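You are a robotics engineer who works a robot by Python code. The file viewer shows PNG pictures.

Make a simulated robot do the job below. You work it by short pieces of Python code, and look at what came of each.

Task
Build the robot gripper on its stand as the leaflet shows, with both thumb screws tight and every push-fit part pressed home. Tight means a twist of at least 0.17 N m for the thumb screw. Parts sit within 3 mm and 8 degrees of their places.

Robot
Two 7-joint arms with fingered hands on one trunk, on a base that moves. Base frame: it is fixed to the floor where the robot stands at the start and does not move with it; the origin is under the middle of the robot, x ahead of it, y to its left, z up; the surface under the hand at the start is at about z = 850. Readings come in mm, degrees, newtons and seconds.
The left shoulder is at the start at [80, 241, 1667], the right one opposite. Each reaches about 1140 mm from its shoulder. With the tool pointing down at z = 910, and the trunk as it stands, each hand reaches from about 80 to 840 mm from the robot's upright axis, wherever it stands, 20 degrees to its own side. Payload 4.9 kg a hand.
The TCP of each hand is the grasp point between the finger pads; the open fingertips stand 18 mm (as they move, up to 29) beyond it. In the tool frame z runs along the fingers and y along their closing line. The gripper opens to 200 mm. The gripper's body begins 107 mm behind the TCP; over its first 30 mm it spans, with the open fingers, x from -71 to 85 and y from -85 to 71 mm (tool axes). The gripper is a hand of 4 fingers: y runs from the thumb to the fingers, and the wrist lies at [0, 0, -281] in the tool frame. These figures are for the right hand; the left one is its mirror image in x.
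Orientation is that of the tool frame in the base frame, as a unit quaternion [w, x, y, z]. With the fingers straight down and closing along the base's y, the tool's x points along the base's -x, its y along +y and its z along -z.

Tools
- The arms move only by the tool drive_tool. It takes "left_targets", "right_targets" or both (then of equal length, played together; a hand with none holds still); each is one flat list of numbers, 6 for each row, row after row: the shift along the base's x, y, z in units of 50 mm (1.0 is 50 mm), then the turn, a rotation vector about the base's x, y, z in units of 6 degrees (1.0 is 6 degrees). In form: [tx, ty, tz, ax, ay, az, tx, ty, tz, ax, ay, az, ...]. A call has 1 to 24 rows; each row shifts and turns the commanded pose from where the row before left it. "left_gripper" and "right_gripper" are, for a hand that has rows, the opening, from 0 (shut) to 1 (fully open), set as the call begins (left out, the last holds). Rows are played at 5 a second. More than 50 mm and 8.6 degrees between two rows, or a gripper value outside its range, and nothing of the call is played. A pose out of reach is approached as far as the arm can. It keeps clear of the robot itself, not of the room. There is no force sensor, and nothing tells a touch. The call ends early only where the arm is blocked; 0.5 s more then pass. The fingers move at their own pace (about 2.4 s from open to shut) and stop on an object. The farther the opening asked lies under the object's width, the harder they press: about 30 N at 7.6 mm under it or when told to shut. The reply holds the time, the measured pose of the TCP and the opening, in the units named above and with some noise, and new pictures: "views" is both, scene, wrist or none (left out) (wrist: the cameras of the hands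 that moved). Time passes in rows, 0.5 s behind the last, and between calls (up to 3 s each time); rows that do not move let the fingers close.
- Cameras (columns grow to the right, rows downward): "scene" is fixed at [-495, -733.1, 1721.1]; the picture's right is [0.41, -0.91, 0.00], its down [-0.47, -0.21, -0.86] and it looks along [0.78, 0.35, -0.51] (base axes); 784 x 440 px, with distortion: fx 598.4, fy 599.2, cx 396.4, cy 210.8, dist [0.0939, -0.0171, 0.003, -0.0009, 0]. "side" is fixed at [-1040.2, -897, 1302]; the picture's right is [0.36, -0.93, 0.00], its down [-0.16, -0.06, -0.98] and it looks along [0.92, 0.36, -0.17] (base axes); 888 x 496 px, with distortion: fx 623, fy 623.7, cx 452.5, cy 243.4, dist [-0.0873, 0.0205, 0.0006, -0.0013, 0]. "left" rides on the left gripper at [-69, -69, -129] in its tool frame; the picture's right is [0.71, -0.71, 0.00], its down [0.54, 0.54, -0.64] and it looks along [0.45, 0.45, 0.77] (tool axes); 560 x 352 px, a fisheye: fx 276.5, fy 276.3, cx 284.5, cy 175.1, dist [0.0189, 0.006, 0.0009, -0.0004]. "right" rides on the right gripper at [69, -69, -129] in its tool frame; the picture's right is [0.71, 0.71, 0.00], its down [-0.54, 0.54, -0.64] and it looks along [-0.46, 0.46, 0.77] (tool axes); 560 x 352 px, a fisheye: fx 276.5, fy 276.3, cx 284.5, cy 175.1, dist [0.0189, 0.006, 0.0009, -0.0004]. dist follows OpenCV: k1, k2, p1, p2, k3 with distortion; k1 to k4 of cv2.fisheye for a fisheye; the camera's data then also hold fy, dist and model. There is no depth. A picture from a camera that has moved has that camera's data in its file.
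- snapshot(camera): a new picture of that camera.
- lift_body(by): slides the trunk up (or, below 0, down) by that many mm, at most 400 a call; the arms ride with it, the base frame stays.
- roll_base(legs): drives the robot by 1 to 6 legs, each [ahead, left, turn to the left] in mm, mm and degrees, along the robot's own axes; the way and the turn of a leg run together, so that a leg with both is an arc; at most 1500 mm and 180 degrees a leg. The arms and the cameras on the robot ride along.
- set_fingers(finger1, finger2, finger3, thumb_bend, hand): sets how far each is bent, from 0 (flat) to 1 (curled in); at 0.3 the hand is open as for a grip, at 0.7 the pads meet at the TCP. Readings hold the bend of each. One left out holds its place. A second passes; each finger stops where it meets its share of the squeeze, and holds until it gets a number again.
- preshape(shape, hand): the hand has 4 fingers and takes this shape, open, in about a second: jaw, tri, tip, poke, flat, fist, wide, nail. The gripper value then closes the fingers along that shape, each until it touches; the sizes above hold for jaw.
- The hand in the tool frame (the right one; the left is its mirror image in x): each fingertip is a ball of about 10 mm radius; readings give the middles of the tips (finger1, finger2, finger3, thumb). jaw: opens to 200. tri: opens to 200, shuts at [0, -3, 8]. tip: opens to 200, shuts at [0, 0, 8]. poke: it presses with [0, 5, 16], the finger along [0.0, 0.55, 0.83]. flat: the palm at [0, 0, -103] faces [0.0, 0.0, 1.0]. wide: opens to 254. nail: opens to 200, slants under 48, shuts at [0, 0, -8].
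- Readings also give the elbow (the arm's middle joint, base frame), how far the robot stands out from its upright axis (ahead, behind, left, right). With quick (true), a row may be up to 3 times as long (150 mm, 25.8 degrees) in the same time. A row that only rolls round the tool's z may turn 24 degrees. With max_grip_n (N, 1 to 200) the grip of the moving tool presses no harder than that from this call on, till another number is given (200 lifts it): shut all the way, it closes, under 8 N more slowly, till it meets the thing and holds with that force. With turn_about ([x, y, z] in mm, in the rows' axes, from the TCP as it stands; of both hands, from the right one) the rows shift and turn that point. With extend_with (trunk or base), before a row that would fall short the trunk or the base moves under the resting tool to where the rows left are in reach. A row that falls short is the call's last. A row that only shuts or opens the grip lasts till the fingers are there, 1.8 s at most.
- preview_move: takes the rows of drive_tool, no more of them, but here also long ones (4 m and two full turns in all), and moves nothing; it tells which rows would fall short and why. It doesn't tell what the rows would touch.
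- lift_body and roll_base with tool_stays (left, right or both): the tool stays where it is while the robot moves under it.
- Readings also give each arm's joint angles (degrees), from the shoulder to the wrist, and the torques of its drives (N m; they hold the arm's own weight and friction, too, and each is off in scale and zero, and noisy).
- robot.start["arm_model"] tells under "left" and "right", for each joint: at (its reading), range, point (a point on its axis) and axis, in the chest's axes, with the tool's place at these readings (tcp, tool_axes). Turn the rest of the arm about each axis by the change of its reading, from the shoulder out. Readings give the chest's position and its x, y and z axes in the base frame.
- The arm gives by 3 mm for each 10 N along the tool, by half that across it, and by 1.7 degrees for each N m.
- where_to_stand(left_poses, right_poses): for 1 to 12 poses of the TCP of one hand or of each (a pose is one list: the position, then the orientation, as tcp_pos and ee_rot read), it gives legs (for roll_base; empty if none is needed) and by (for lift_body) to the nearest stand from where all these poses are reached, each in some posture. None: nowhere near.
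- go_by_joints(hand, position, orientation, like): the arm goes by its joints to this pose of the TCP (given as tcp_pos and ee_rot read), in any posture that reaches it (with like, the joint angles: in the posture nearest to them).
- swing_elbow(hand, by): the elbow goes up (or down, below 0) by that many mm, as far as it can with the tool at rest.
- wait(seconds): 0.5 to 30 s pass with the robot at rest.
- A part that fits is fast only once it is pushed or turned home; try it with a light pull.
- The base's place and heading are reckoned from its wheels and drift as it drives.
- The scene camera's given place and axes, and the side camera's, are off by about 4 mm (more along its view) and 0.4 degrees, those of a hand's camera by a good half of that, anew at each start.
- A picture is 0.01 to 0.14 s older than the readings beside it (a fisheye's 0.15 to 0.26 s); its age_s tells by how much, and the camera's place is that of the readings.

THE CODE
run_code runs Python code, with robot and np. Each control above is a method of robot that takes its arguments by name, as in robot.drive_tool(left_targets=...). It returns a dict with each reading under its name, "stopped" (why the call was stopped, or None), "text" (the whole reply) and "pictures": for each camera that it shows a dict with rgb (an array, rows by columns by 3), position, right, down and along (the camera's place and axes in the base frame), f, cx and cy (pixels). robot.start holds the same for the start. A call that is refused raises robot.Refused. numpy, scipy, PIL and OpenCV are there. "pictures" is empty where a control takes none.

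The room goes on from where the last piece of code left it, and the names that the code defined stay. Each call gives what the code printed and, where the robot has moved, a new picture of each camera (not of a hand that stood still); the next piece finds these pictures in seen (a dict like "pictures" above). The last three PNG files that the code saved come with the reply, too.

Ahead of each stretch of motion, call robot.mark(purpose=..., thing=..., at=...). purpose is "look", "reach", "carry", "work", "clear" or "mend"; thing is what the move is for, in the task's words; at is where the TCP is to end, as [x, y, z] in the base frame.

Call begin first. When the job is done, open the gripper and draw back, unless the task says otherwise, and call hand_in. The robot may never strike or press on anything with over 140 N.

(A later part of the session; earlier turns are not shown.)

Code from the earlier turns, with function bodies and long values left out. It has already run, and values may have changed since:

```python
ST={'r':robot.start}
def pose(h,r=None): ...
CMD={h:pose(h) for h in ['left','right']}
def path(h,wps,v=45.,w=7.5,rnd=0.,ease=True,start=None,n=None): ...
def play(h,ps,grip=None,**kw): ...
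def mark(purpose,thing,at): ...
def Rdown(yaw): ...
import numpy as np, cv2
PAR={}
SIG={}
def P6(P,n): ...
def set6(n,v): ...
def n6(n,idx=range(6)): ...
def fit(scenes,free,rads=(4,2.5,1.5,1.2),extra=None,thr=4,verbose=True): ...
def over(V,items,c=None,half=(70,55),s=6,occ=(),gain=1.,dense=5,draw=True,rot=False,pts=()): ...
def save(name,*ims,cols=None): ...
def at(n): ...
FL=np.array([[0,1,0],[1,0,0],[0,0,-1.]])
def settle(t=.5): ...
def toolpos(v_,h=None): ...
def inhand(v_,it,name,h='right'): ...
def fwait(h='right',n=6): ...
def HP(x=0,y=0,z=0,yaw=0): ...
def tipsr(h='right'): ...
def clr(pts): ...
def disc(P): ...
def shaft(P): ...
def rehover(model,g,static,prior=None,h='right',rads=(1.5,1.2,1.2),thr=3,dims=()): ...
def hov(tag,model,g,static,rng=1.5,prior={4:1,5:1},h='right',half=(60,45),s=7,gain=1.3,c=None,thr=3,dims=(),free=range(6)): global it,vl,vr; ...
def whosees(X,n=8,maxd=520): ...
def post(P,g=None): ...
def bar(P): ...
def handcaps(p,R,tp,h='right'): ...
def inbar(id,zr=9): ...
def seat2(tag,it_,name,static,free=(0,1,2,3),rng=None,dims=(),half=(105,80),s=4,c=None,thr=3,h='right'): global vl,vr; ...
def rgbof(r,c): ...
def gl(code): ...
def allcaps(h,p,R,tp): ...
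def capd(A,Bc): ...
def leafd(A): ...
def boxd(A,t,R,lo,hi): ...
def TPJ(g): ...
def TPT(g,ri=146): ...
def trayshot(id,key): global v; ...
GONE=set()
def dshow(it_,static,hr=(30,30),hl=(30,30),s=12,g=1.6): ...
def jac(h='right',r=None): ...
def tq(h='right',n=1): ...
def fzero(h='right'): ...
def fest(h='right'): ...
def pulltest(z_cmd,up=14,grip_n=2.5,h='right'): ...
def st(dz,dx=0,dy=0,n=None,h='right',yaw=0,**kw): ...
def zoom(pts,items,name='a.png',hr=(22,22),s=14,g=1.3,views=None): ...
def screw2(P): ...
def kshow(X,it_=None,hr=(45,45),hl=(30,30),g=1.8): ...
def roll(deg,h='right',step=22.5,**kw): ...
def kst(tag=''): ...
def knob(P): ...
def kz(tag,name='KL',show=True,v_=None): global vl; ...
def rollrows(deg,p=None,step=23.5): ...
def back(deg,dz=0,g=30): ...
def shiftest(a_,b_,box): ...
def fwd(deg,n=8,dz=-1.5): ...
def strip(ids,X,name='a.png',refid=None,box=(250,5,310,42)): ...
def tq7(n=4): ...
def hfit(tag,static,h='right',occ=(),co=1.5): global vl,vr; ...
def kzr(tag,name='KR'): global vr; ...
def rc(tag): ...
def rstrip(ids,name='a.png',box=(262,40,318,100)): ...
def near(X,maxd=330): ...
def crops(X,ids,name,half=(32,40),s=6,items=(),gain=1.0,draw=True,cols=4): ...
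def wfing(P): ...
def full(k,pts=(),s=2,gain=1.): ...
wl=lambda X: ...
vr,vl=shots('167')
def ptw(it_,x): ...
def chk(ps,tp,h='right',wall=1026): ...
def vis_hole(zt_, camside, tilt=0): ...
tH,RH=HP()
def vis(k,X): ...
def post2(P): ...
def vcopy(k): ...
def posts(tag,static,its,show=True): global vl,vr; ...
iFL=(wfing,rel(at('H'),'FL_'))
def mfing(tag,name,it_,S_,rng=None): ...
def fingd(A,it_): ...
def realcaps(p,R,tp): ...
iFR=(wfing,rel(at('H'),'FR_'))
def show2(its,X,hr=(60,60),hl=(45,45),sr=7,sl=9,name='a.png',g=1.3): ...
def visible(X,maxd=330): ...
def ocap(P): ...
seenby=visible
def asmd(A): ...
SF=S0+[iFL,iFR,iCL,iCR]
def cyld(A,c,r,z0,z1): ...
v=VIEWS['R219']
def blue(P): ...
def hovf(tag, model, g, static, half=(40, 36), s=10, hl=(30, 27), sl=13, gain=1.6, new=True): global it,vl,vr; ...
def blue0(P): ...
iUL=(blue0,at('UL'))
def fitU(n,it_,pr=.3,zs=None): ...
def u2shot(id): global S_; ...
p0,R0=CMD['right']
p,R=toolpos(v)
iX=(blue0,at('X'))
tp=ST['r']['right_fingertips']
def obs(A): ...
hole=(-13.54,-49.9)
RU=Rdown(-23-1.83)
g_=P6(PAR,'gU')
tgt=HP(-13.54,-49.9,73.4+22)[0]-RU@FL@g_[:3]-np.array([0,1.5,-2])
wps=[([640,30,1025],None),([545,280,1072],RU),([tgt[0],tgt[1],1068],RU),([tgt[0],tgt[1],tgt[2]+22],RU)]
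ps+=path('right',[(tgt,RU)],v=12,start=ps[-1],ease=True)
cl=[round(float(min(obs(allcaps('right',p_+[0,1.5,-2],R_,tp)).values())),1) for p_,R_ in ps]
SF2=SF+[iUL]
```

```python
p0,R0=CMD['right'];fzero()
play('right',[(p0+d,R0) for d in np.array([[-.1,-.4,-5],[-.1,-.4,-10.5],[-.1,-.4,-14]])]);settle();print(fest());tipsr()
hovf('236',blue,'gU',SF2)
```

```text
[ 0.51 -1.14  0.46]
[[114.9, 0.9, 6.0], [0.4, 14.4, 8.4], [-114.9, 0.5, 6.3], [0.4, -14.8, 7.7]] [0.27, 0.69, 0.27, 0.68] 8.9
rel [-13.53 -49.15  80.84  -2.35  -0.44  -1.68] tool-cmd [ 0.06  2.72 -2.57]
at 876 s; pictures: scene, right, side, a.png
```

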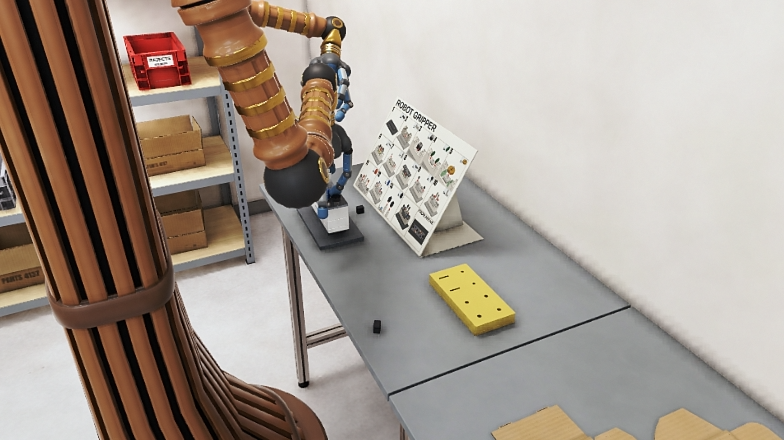

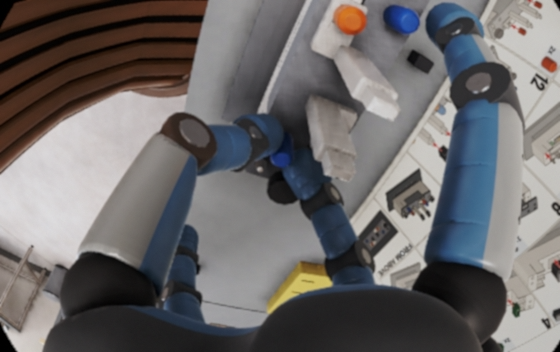

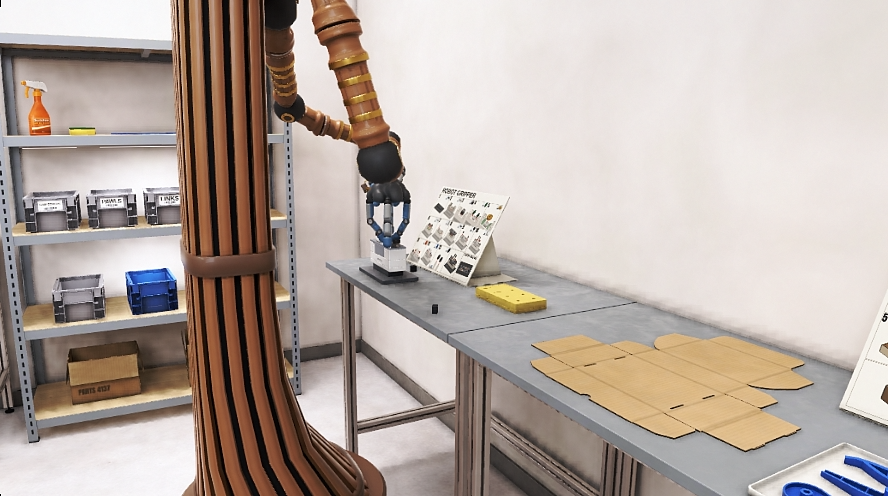

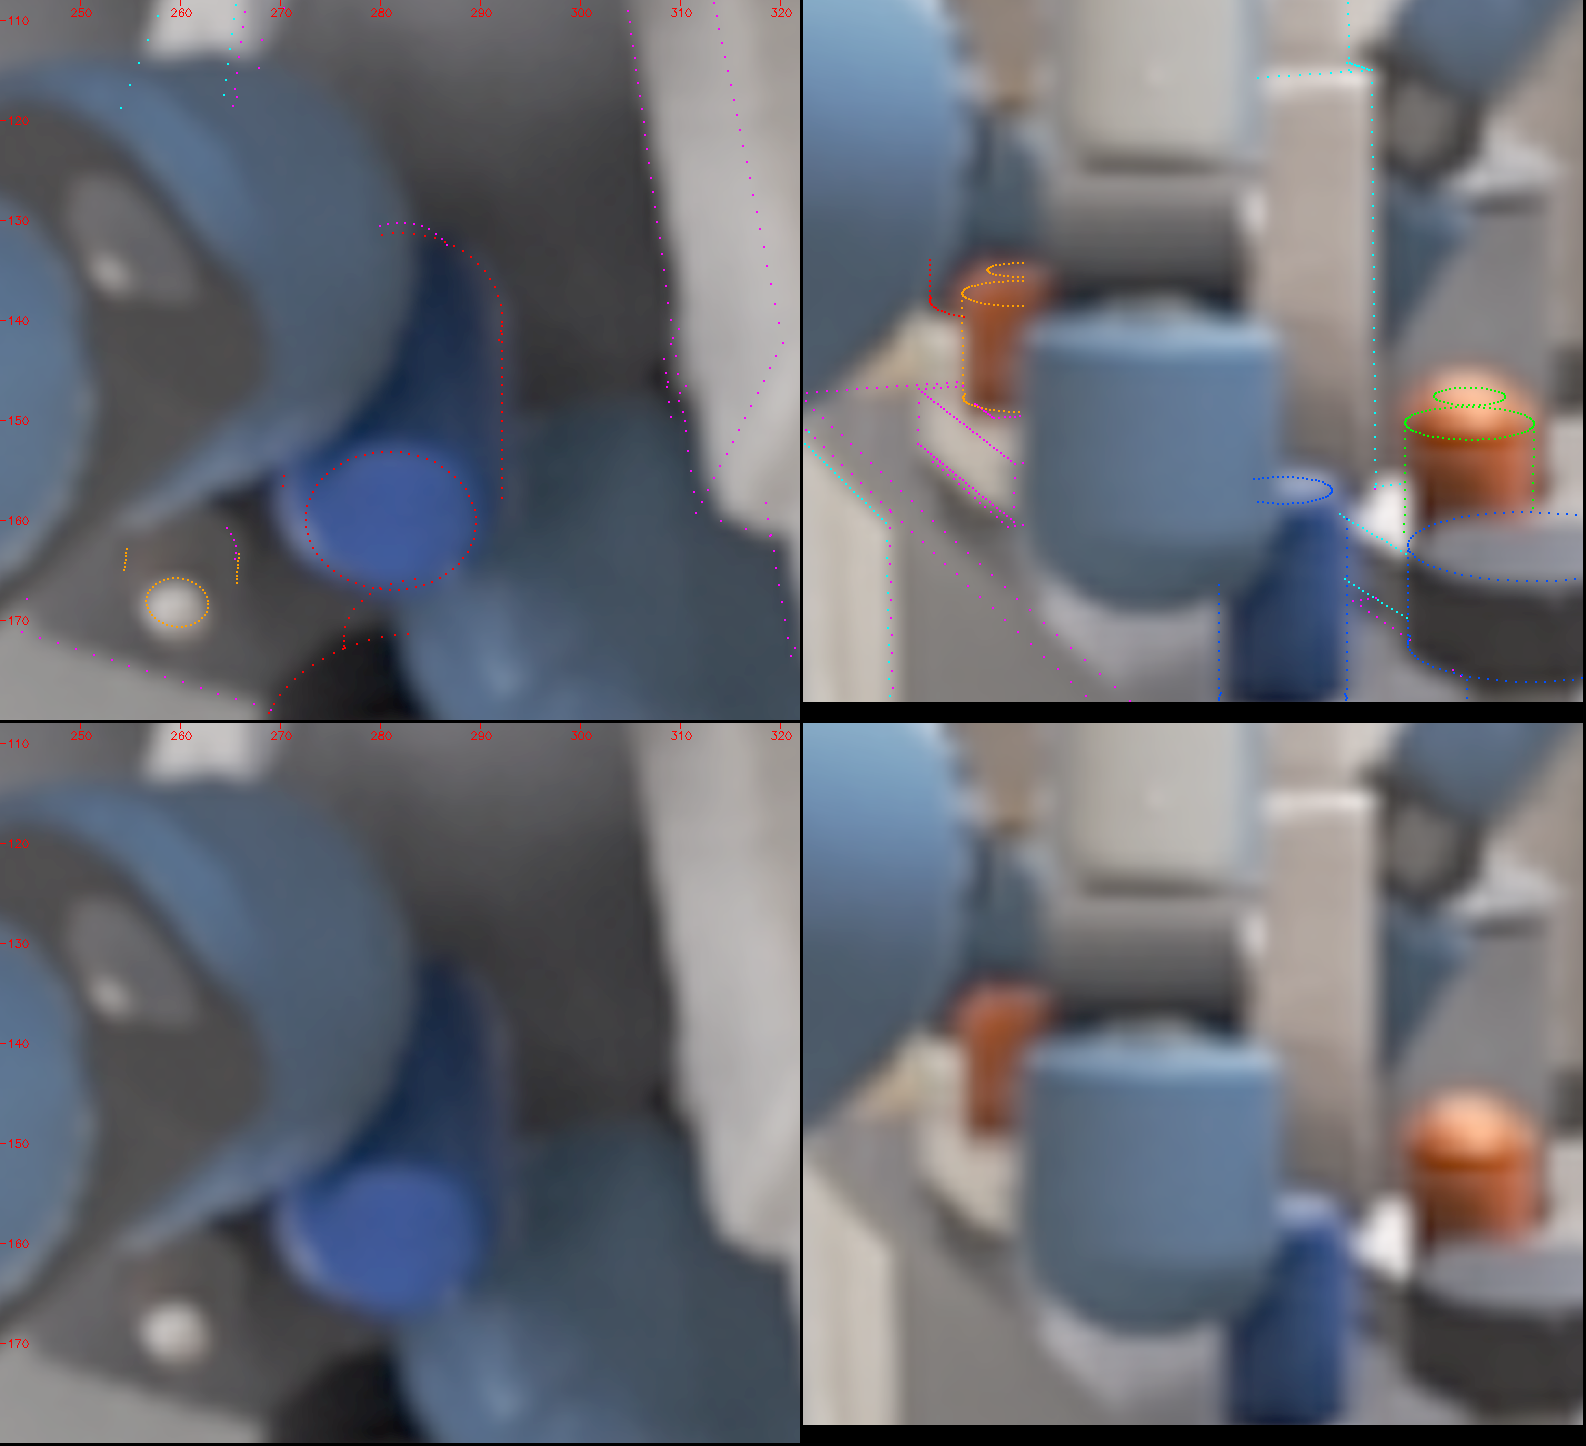

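```python
fzero();st(-1.3,0,-0.6);settle()
hovf('237',blue,'gU',SF2)
```

```text
cmdz 988.8 z 987.2 yield -1.6 F [0.4 0.5 0.5] gap 8.9 xyerr [-0.3  1.4]
rel [-13.74 -49.19  79.65  -2.29  -0.47  -1.65] tool-cmd [-0.13  3.29 -2.46]
at 877 s; pictures: scene, side, a.png
```

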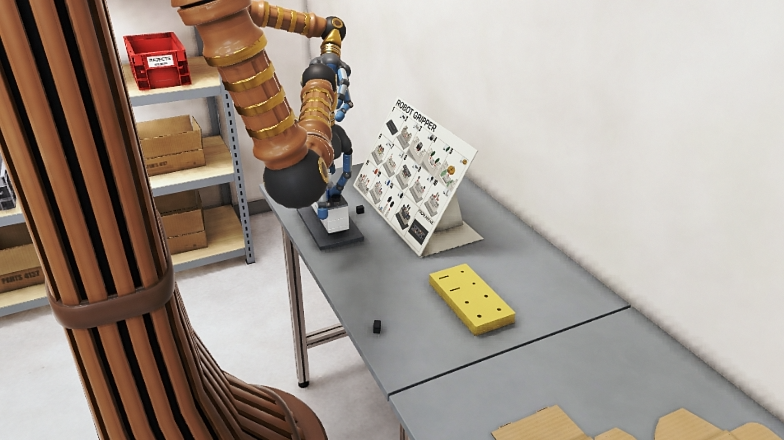

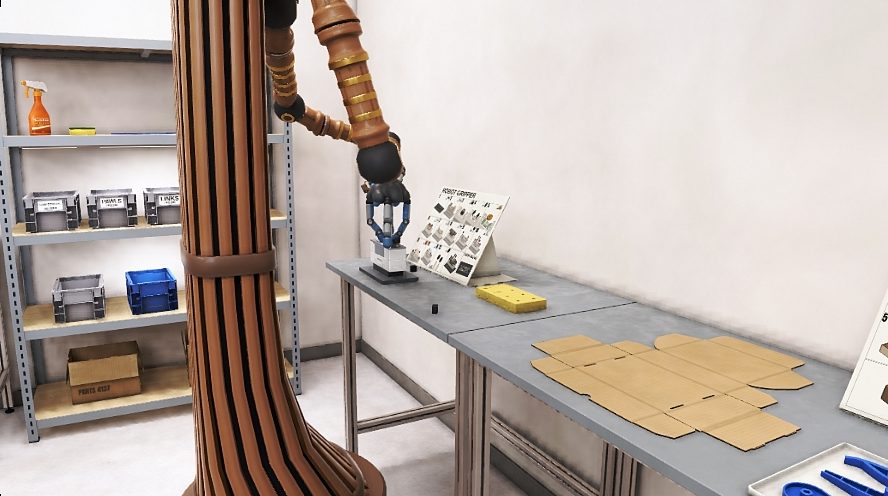

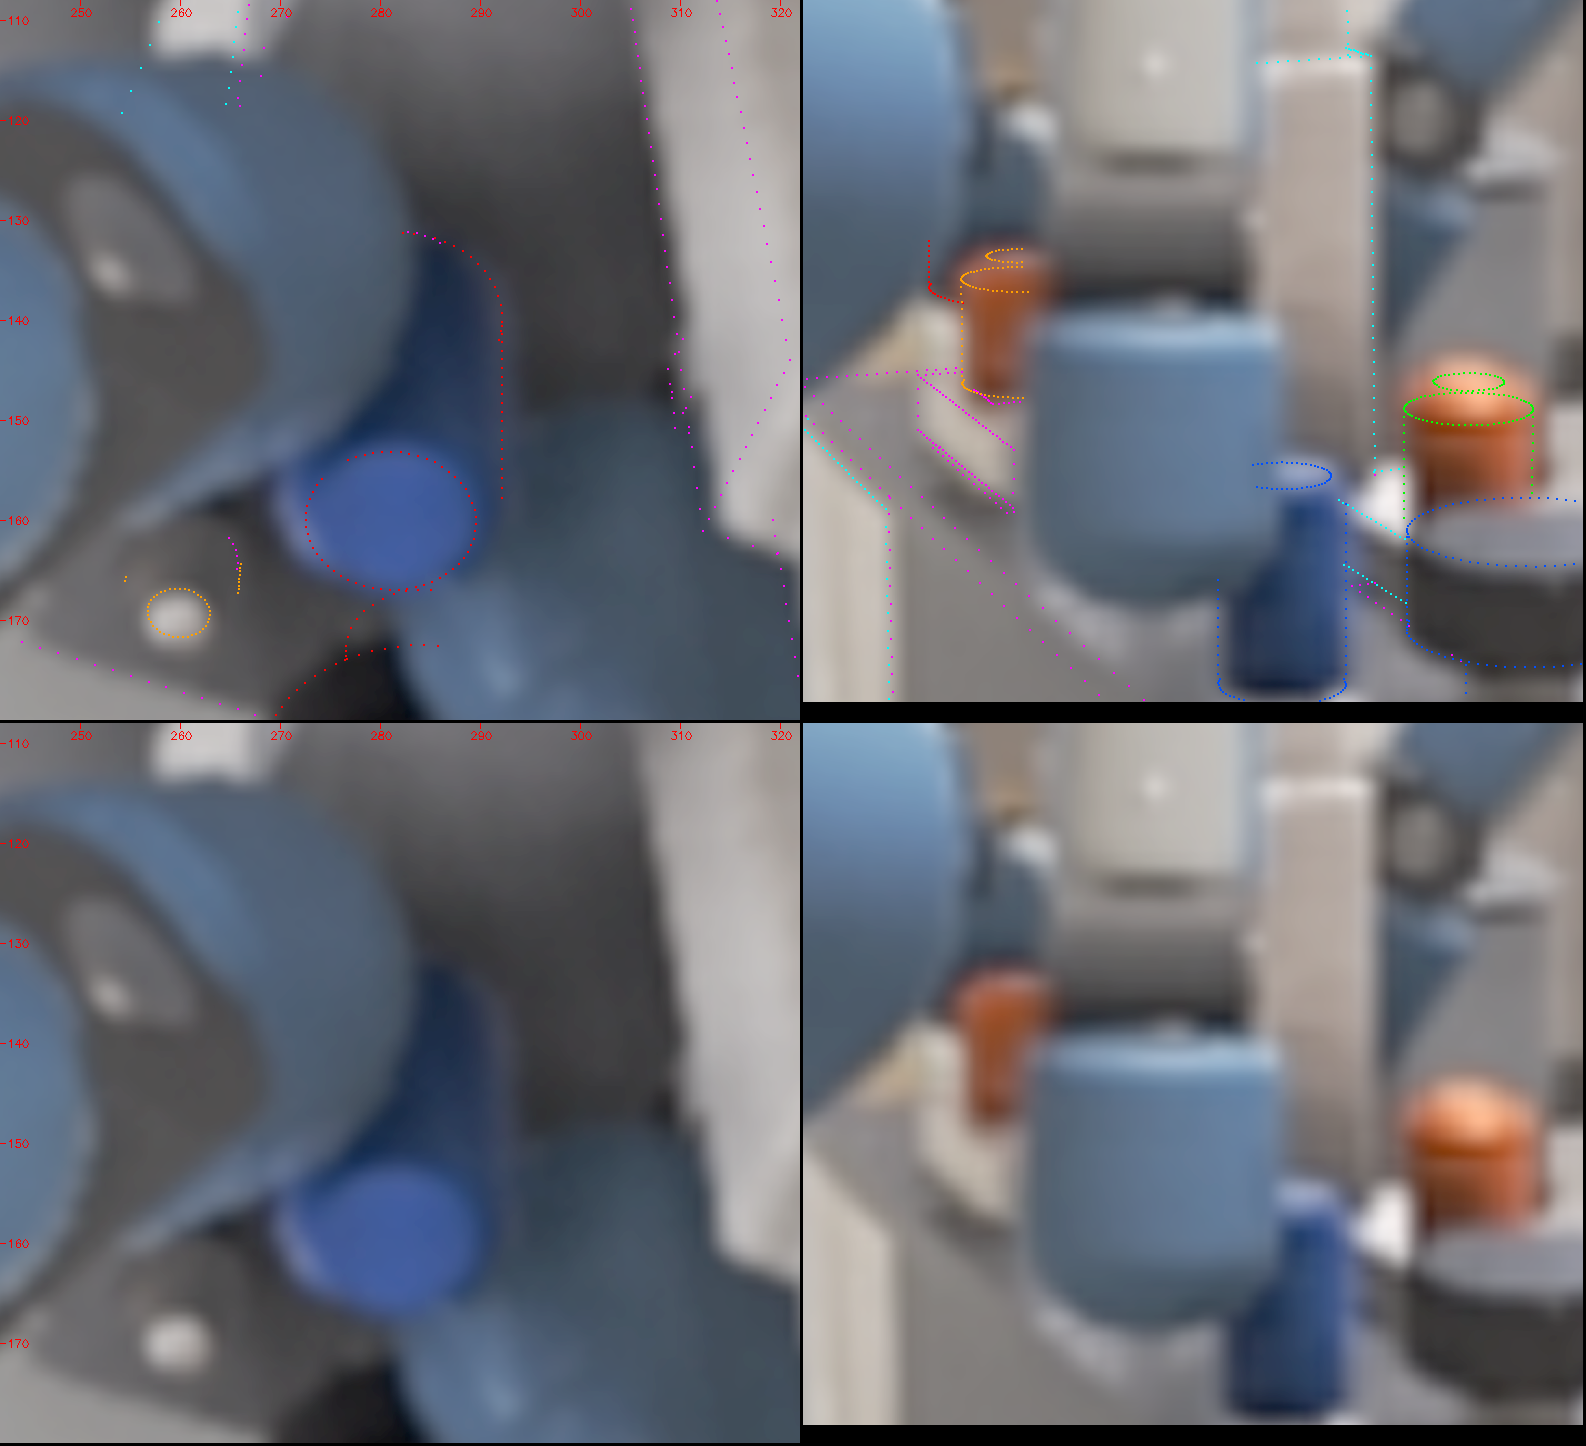

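```python
mark('work','blue peg',HP(-13.54,-49.9,73.4+22)[0])
fzero();st(-1.2,0.1,-0.6);st(-3.4);settle();print(fest());tipsr()
hovf('238',blue,'gU',SF2)
```

```text
cmdz 987.6 z 987.1 yield -0.5 F [-0.5  0.4  2. ] gap 9.3 xyerr [0.5 2.1]
cmdz 984.2 z 984.4 yield 0.2 F [-0.5  0.7  3.7] gap 9.6 xyerr [-0.6  1.4]
[-1.05  1.22  2.93]
[[114.9, 0.9, 6.0], [0.2, 14.5, 7.3], [-114.9, 0.5, 6.3], [0.5, -13.7, 8.3]] [0.27, 0.69, 0.27, 0.68] 10.4
rel [-13.67 -49.97  76.11  -2.28  -0.41  -1.6 ] tool-cmd [-0.17  3.09 -1.39]
at 879 s; pictures: scene, right, side, a.png
```

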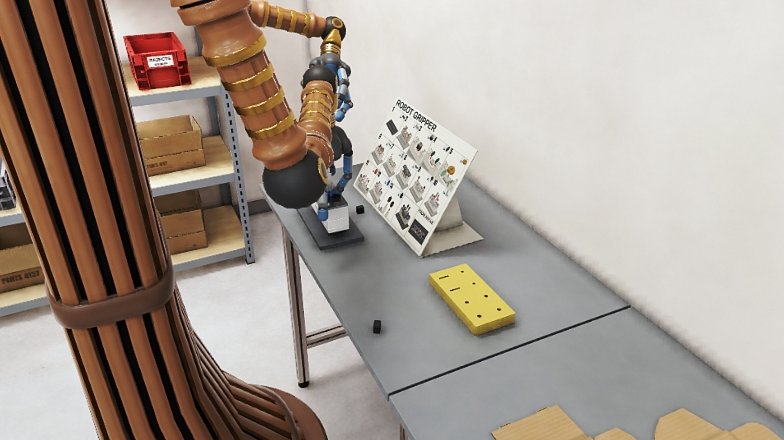

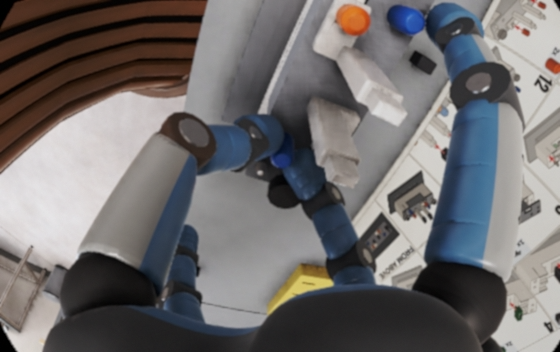

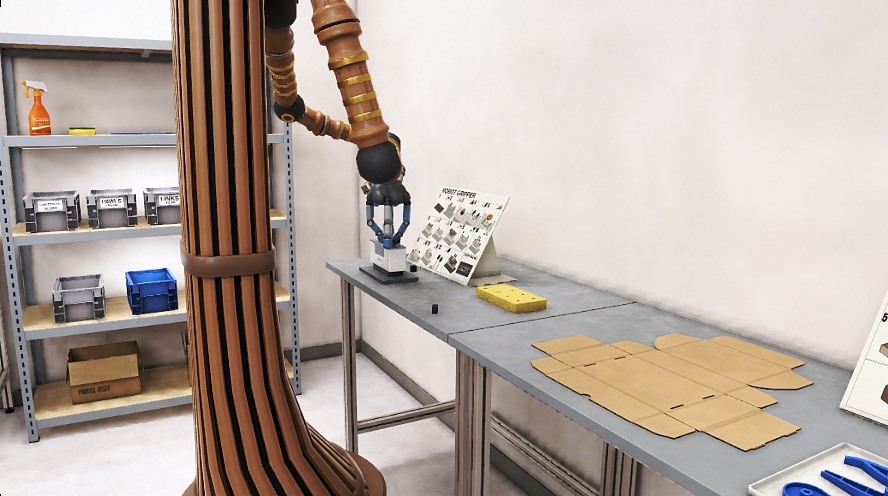

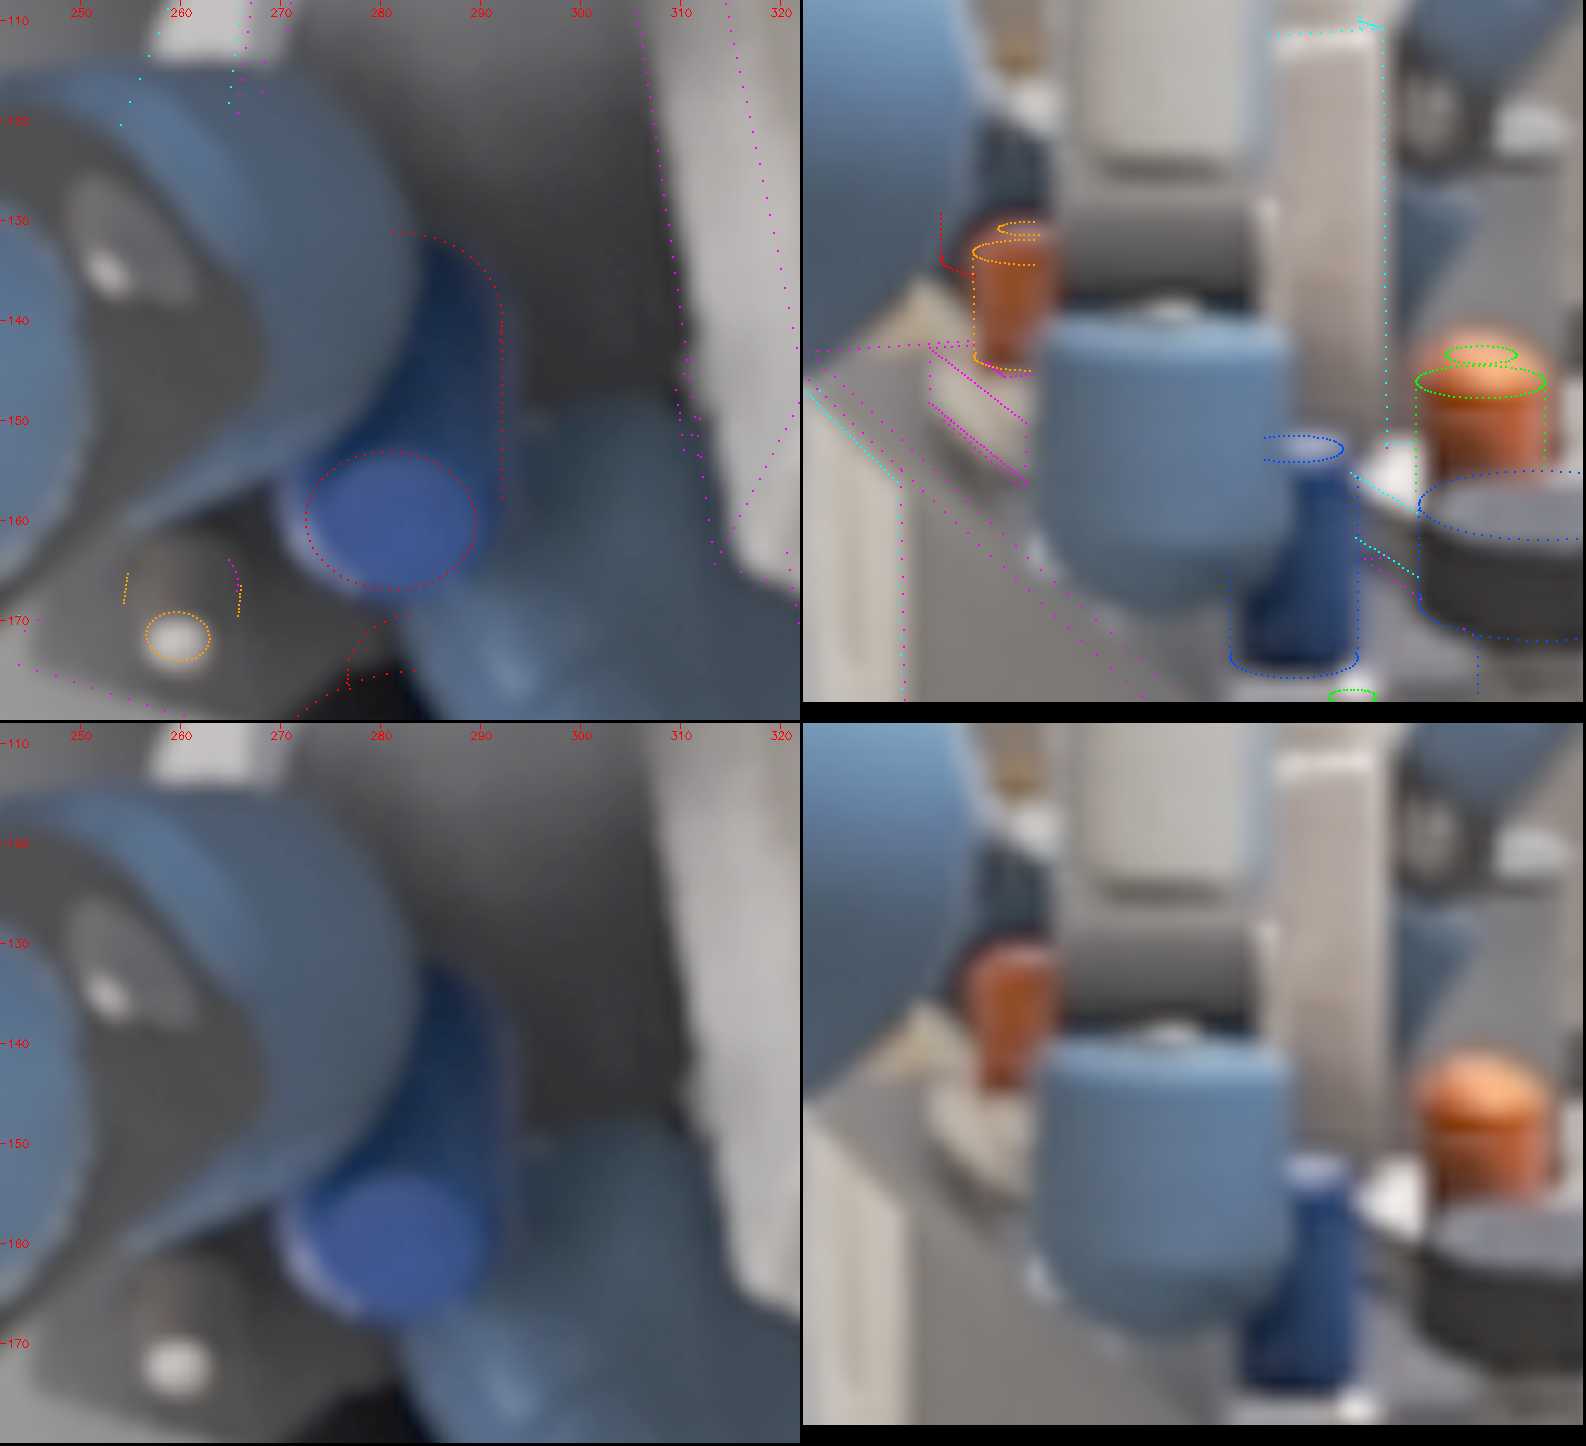

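```python
p0,R0=CMD['right']
play('right',[(p0,R0)],0,max_grip_n=24);tipsr()
for i in range(4):
    F=st(-3.2,0,-.25)
    if F>17 or pose('right')[0][2]<977: break
settle();tipsr();print(fest())
set6('UR',[*HP(-13.54,-49.9,73.9)[0],0,0,0]);iUR=(blue0,at('UR'))
posts('239',SF2,[iUR]);print((toolpos(vr)[0]-tH)@RH,toolpos(vr)[0]-CMD['right'][0])
show2([iUR]+SF2,HP(-13.54,-49.9,86)[0],hr=(40,36),hl=(30,27),sr=10,sl=13,g=1.6)
```

```text
[[119.4, -0.2, 5.8], [-0.4, 12.3, 7.2], [-119.3, -0.4, 4.5], [-0.2, -13.4, 7.6]] [0.24, 0.69, 0.24, 0.68] 10.5
cmdz 981.0 z 982.3 yield 1.3 F [-1.5  1.6  6.5] gap 10.5 xyerr [-0.3  4.2]
cmdz 977.8 z 979.6 yield 1.8 F [-1.   0.9  8.6] gap 10.6 xyerr [-0.8  2.7]
cmdz 974.6 z 979.2 yield 4.6 F [-1.9  0.  12.6] gap 10.8 xyerr [-0.7  3. ]
cmdz 971.4 z 978.1 yield 6.7 F [-0.9  1.3 18.2] gap 11.1 xyerr [-0.3  3.4]
[[116.4, -0.3, 6.2], [-0.4, 12.3, 7.2], [-116.2, -0.7, 6.1], [-0.2, -13.4, 7.6]] [0.26, 0.7, 0.26, 0.68] 11.1
[-0.92  2.3  15.95]
[-13.59 -49.18  93.  ] [-0.27  3.83  5.69]
at 882 s; pictures: scene, right, side, a.png
```

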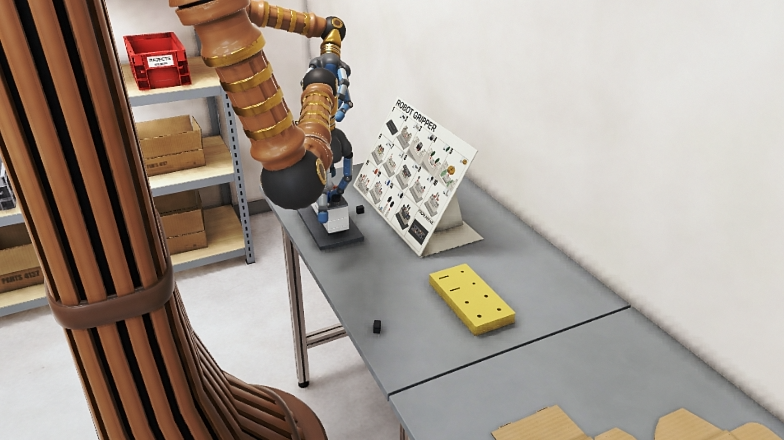

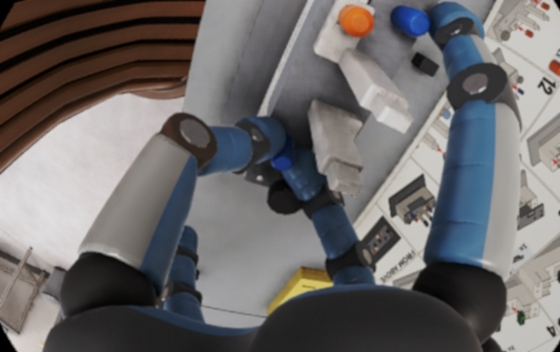

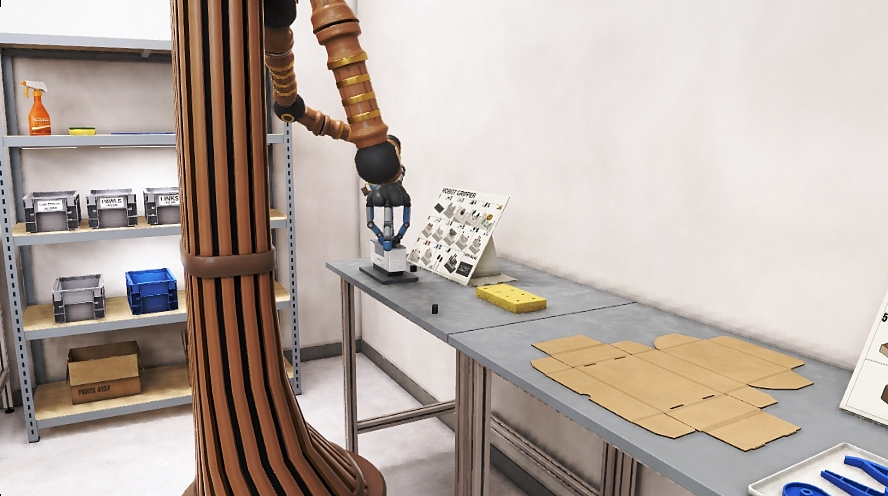

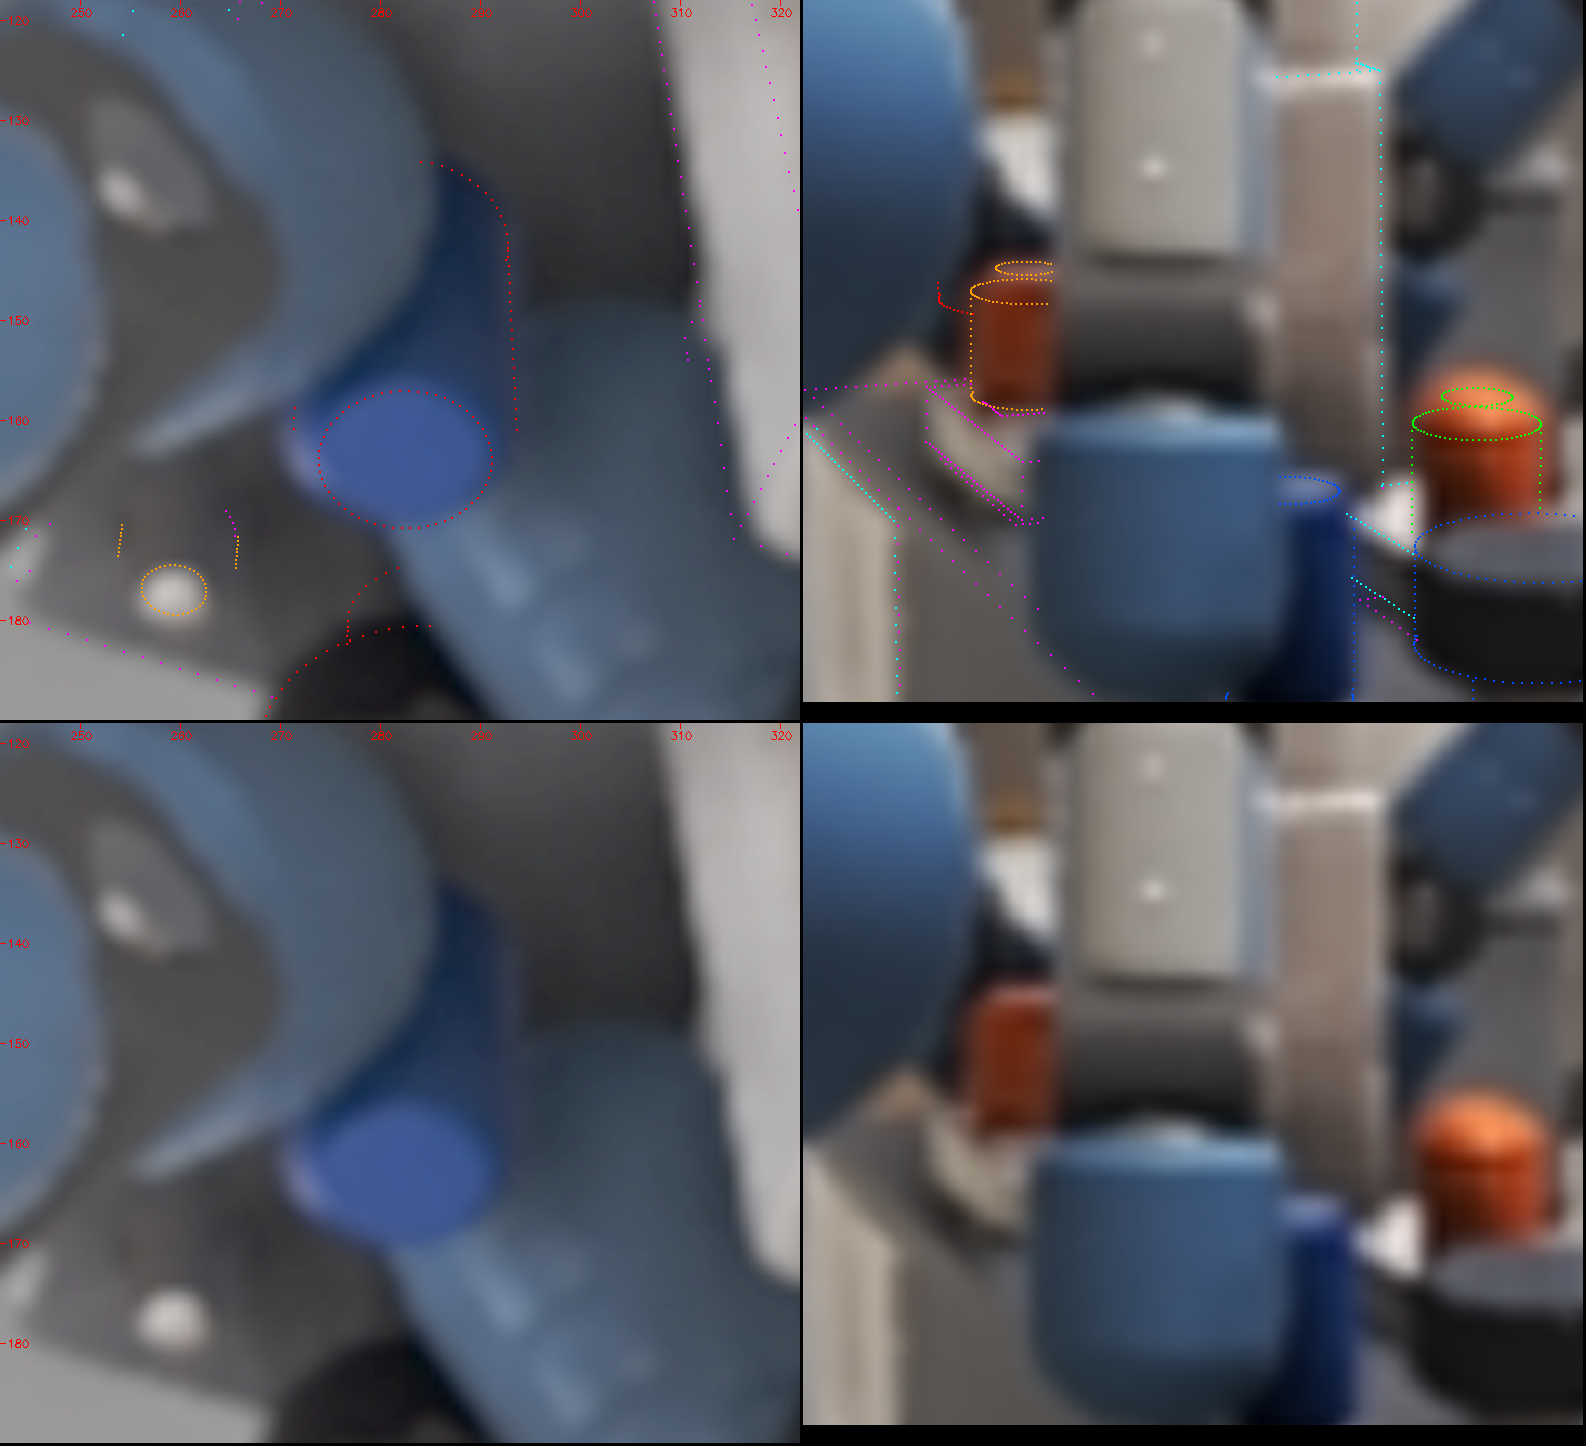

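```python
st(9,0,.8,n=2)
p0,R0=CMD['right']
play('right',[(p0,R0)],0,max_grip_n=3)
st(6.5,n=2);settle();print(fest())
posts('240',SF2,[iUR]);print((toolpos(vr)[0]-tH)@RH,toolpos(vr)[0]-CMD['right'][0]);tipsr()
show2([iUR]+SF2,HP(-13.54,-49.9,86)[0],hr=(40,36),hl=(30,27),sr=10,sl=13,g=1.6)
```

```text
cmdz 980.4 z 980.7 yield 0.3 F [-0.9 -1.3  4.2] gap 10.6 xyerr [-1.5  1.7]
cmdz 986.9 z 983.5 yield -3.4 F [-0.9  1.3 -4. ] gap 9.0 xyerr [0.2 1.2]
[-1.62  0.83 -3.28]
[-12.95 -48.74  98.99] [ 0.37  3.45 -3.82]
[[129.8, 0.1, -0.4], [0.4, 15.6, 8.1], [-129.8, 0.5, -1.1], [-0.2, -14.7, 7.6]] [0.16, 0.68, 0.16, 0.68] 8.9
at 885 s; pictures: scene, right, side, a.png
```

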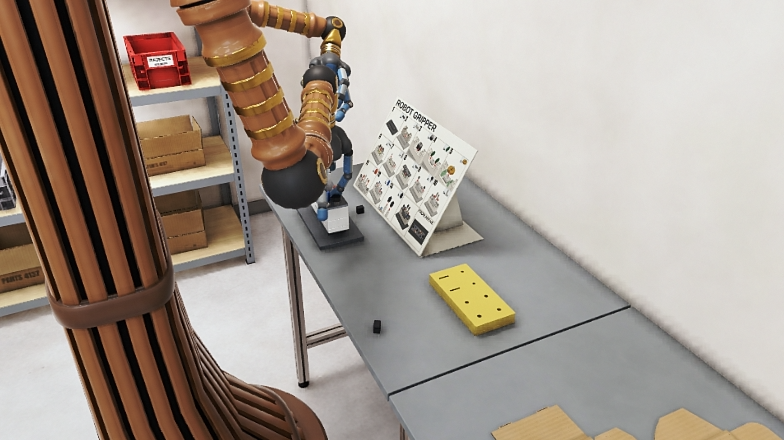

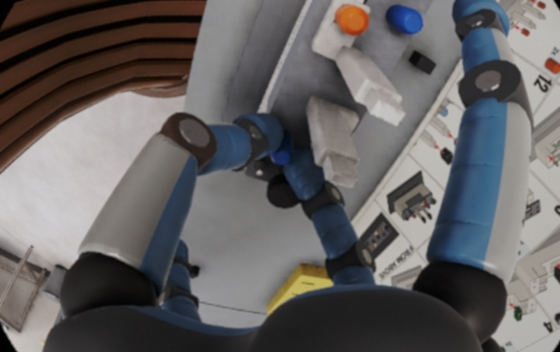

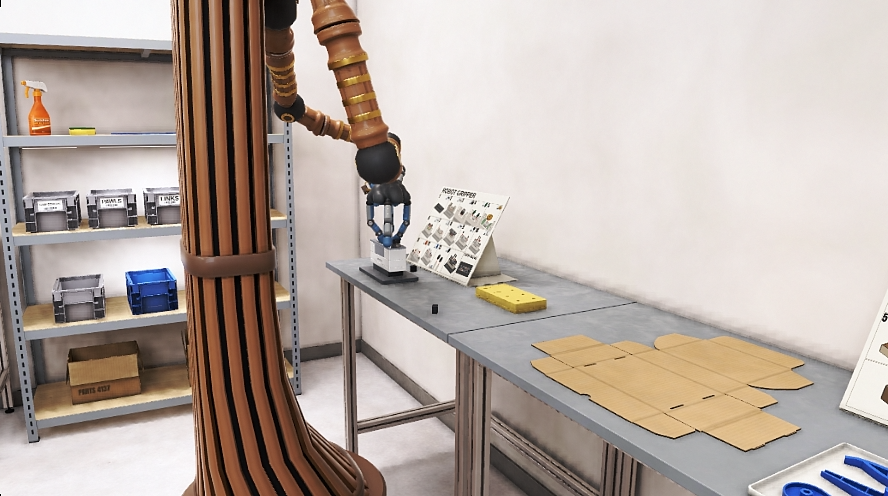

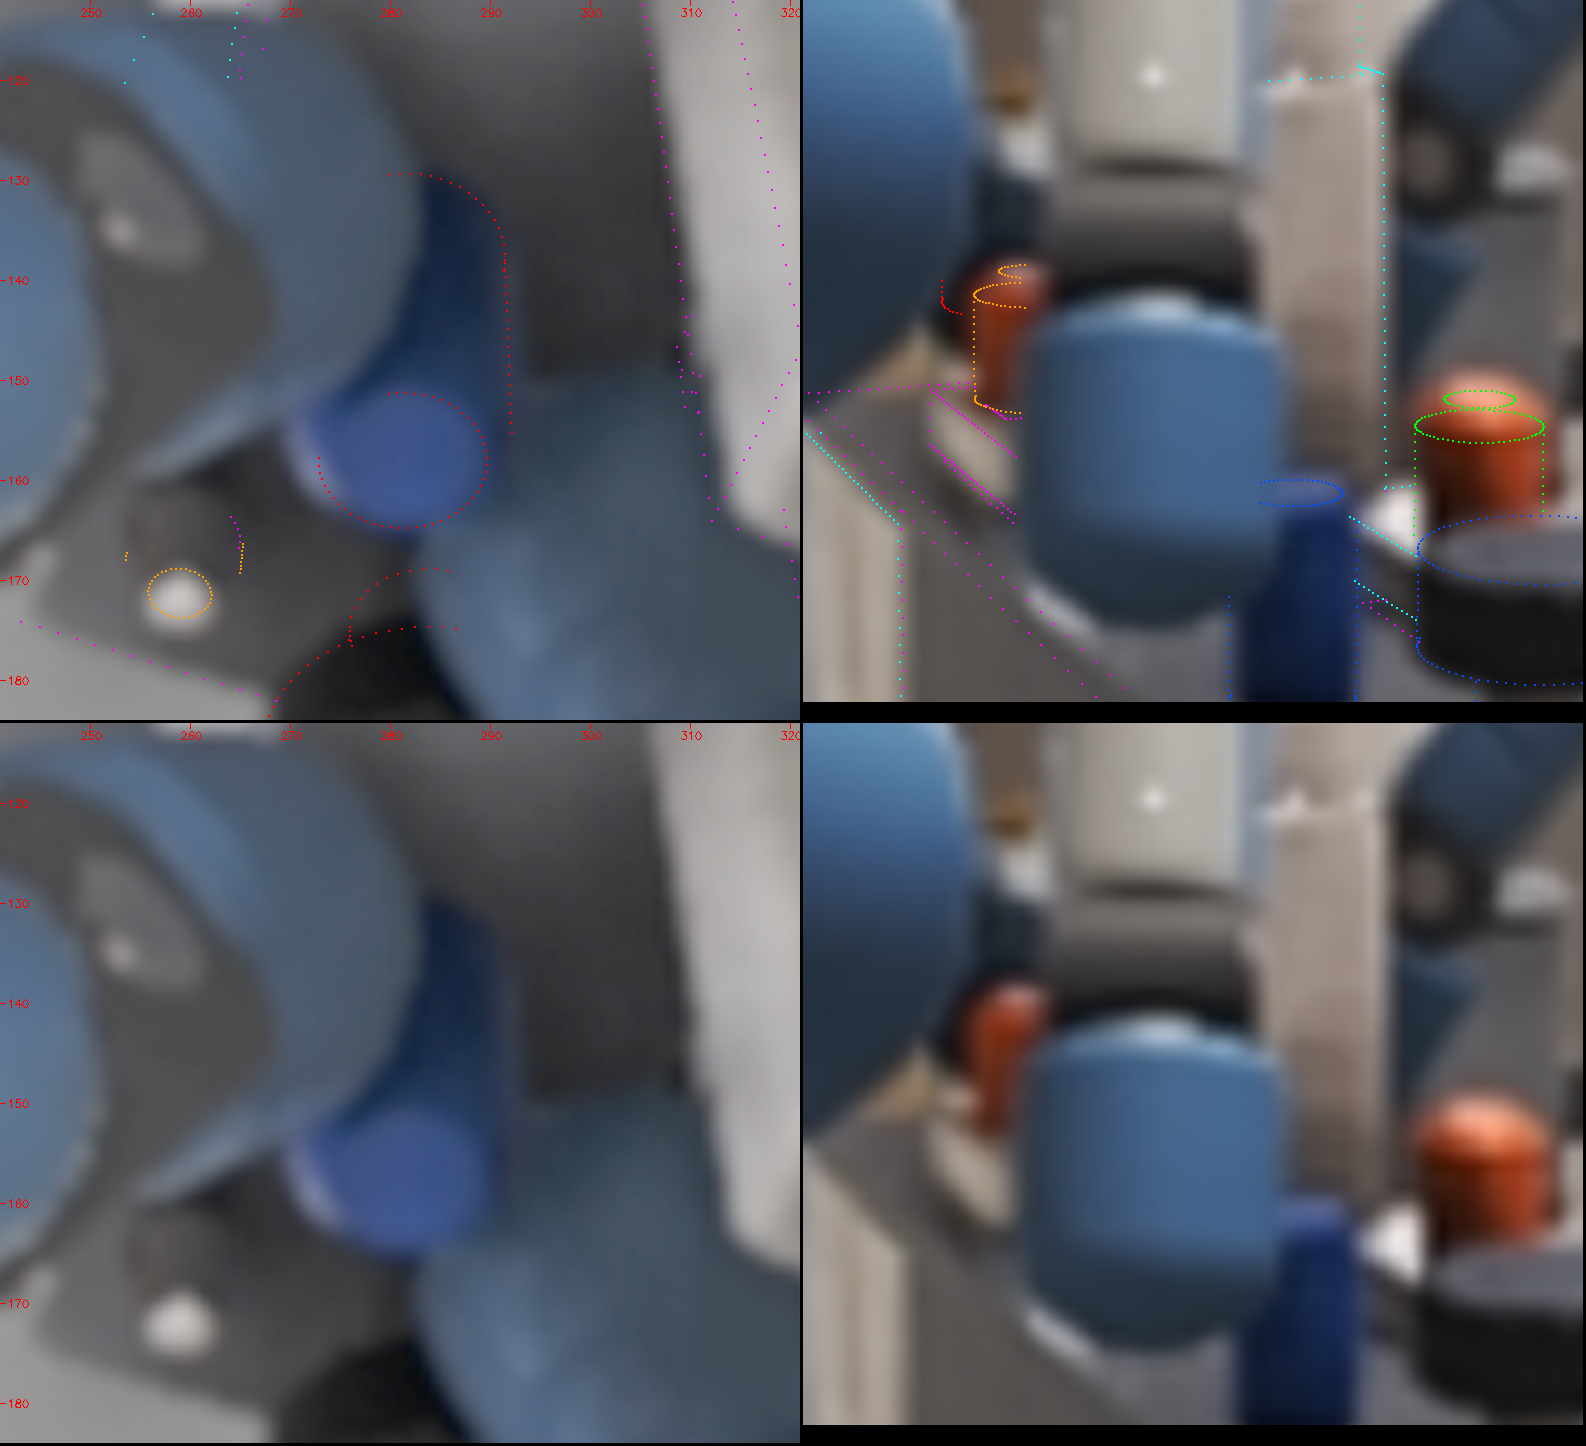

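```python
print(seenby([636,481,862],380));print(seenby([475,0,862],450))
```

```text
[(238, 'R194'), (264, 'R42'), (265, 'R55'), (266, 'R41'), (266, 'R54'), (267, 'R40'), (267, 'R64'), (267, 'R84'), (268, 'R101'), (268, 'R98'), (268, 'R99'), (270, 'R24'), (270, 'R39'), (271, 'R63'), (271, 'R67'), (272, 'R100'), (272, 'R154'), (272, 'R38'), (272, 'R62'), (272, 'R83'), (273, 'R23'), (273, 'R53'), (274, 'R117'), (274, 'R37'), (274, 'R57'), (274, 'R97'), (275, 'R61'), (276, 'R36'), (276, 'R56'), (276, 'R58'), (276, 'R60'), (277, 'R116'), (277, 'R144'), (277, 'R59'), (277, 'R66'), (277, 'R82'), (278, 'R137'), (278, 'R25'), (278, 'R52'), (279, 'R51'), (280, 'R119'), (280, 'R136'), (280, 'R81'), (281, 'R22'), (281, 'R68'), (282, 'R21'), (283, 'R109'), (284, 'R121'), (284, 'R135'), (285, 'R108'), (286, 'R145'), (287, 'R115'), (287, 'R118'), (287, 'R120'), (288, 'R239'), (288, 'R65'), (290, 'R143'), (291, 'R102'), (291, 'R106'), (291, 'R107'), (292, 'R238'), (292, 'R240'), (294, 'R43'), (295, 'R134'), (295, 'R237'), (295, 'R44'), (296, 'R103'), (296, 'R236'), (296, 'R26'), (297, 'R225'), (297, 'R230'), (297, 'R85'), (298, 'R156'), (300, 'R124'), (301, 'R229'), (301, 'R231'), (302, 'L3'), (302, 'R126'), (302, 'R224'), (302, 'R228'), (304, 'R133'), (304, 'R221'), (304, 'R223'), (304, 'R227'), (306, 'R110'), (306, 'R222'), (308, 'R235'), (309, 'R123'), (309, 'R125'), (310, 'R132'), (312, 'R131'), (312, 'R208'), (313, 'R210'), (318, 'R45'), (319, 'R157'), (319, 'R211'), (320, 'R206'), (321, 'R220'), (322, 'R207'), (322, 'R226'), (327, 'R9'), (328, 'R209'), (334, 'R138'), (336, 'R127'), (346, 'R212'), (374, 'R6')]
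[(173, 'R13'), (245, 'R217'), (246, 'R214'), (246, 'R215'), (246, 'R216'), (246, 'R218'), (296, 'R17'), (305, 'R15'), (310, 'R16'), (329, 'R2'), (331, 'R139'), (333, 'R20'), (346, 'R141'), (363, 'R1'), (396, 'R48'), (396, 'R49'), (396, 'R50')]
at 885 s; pictures: none, as the robot has not moved
```

```python
crops([636,481,862],['R194','R42','R55','R64','R101','R154','R117','R144','R239','R225','L3','R156'],'a.png',half=(20,20),s=11,gain=2.2,cols=4)
crops([475,0,862],['R13','R217','R214','R17','R15','R2','R139','R20'],'b.png',half=(26,26),s=8,gain=2.2,cols=4)
```

```text
at 885 s; pictures: a.png, b.png
```

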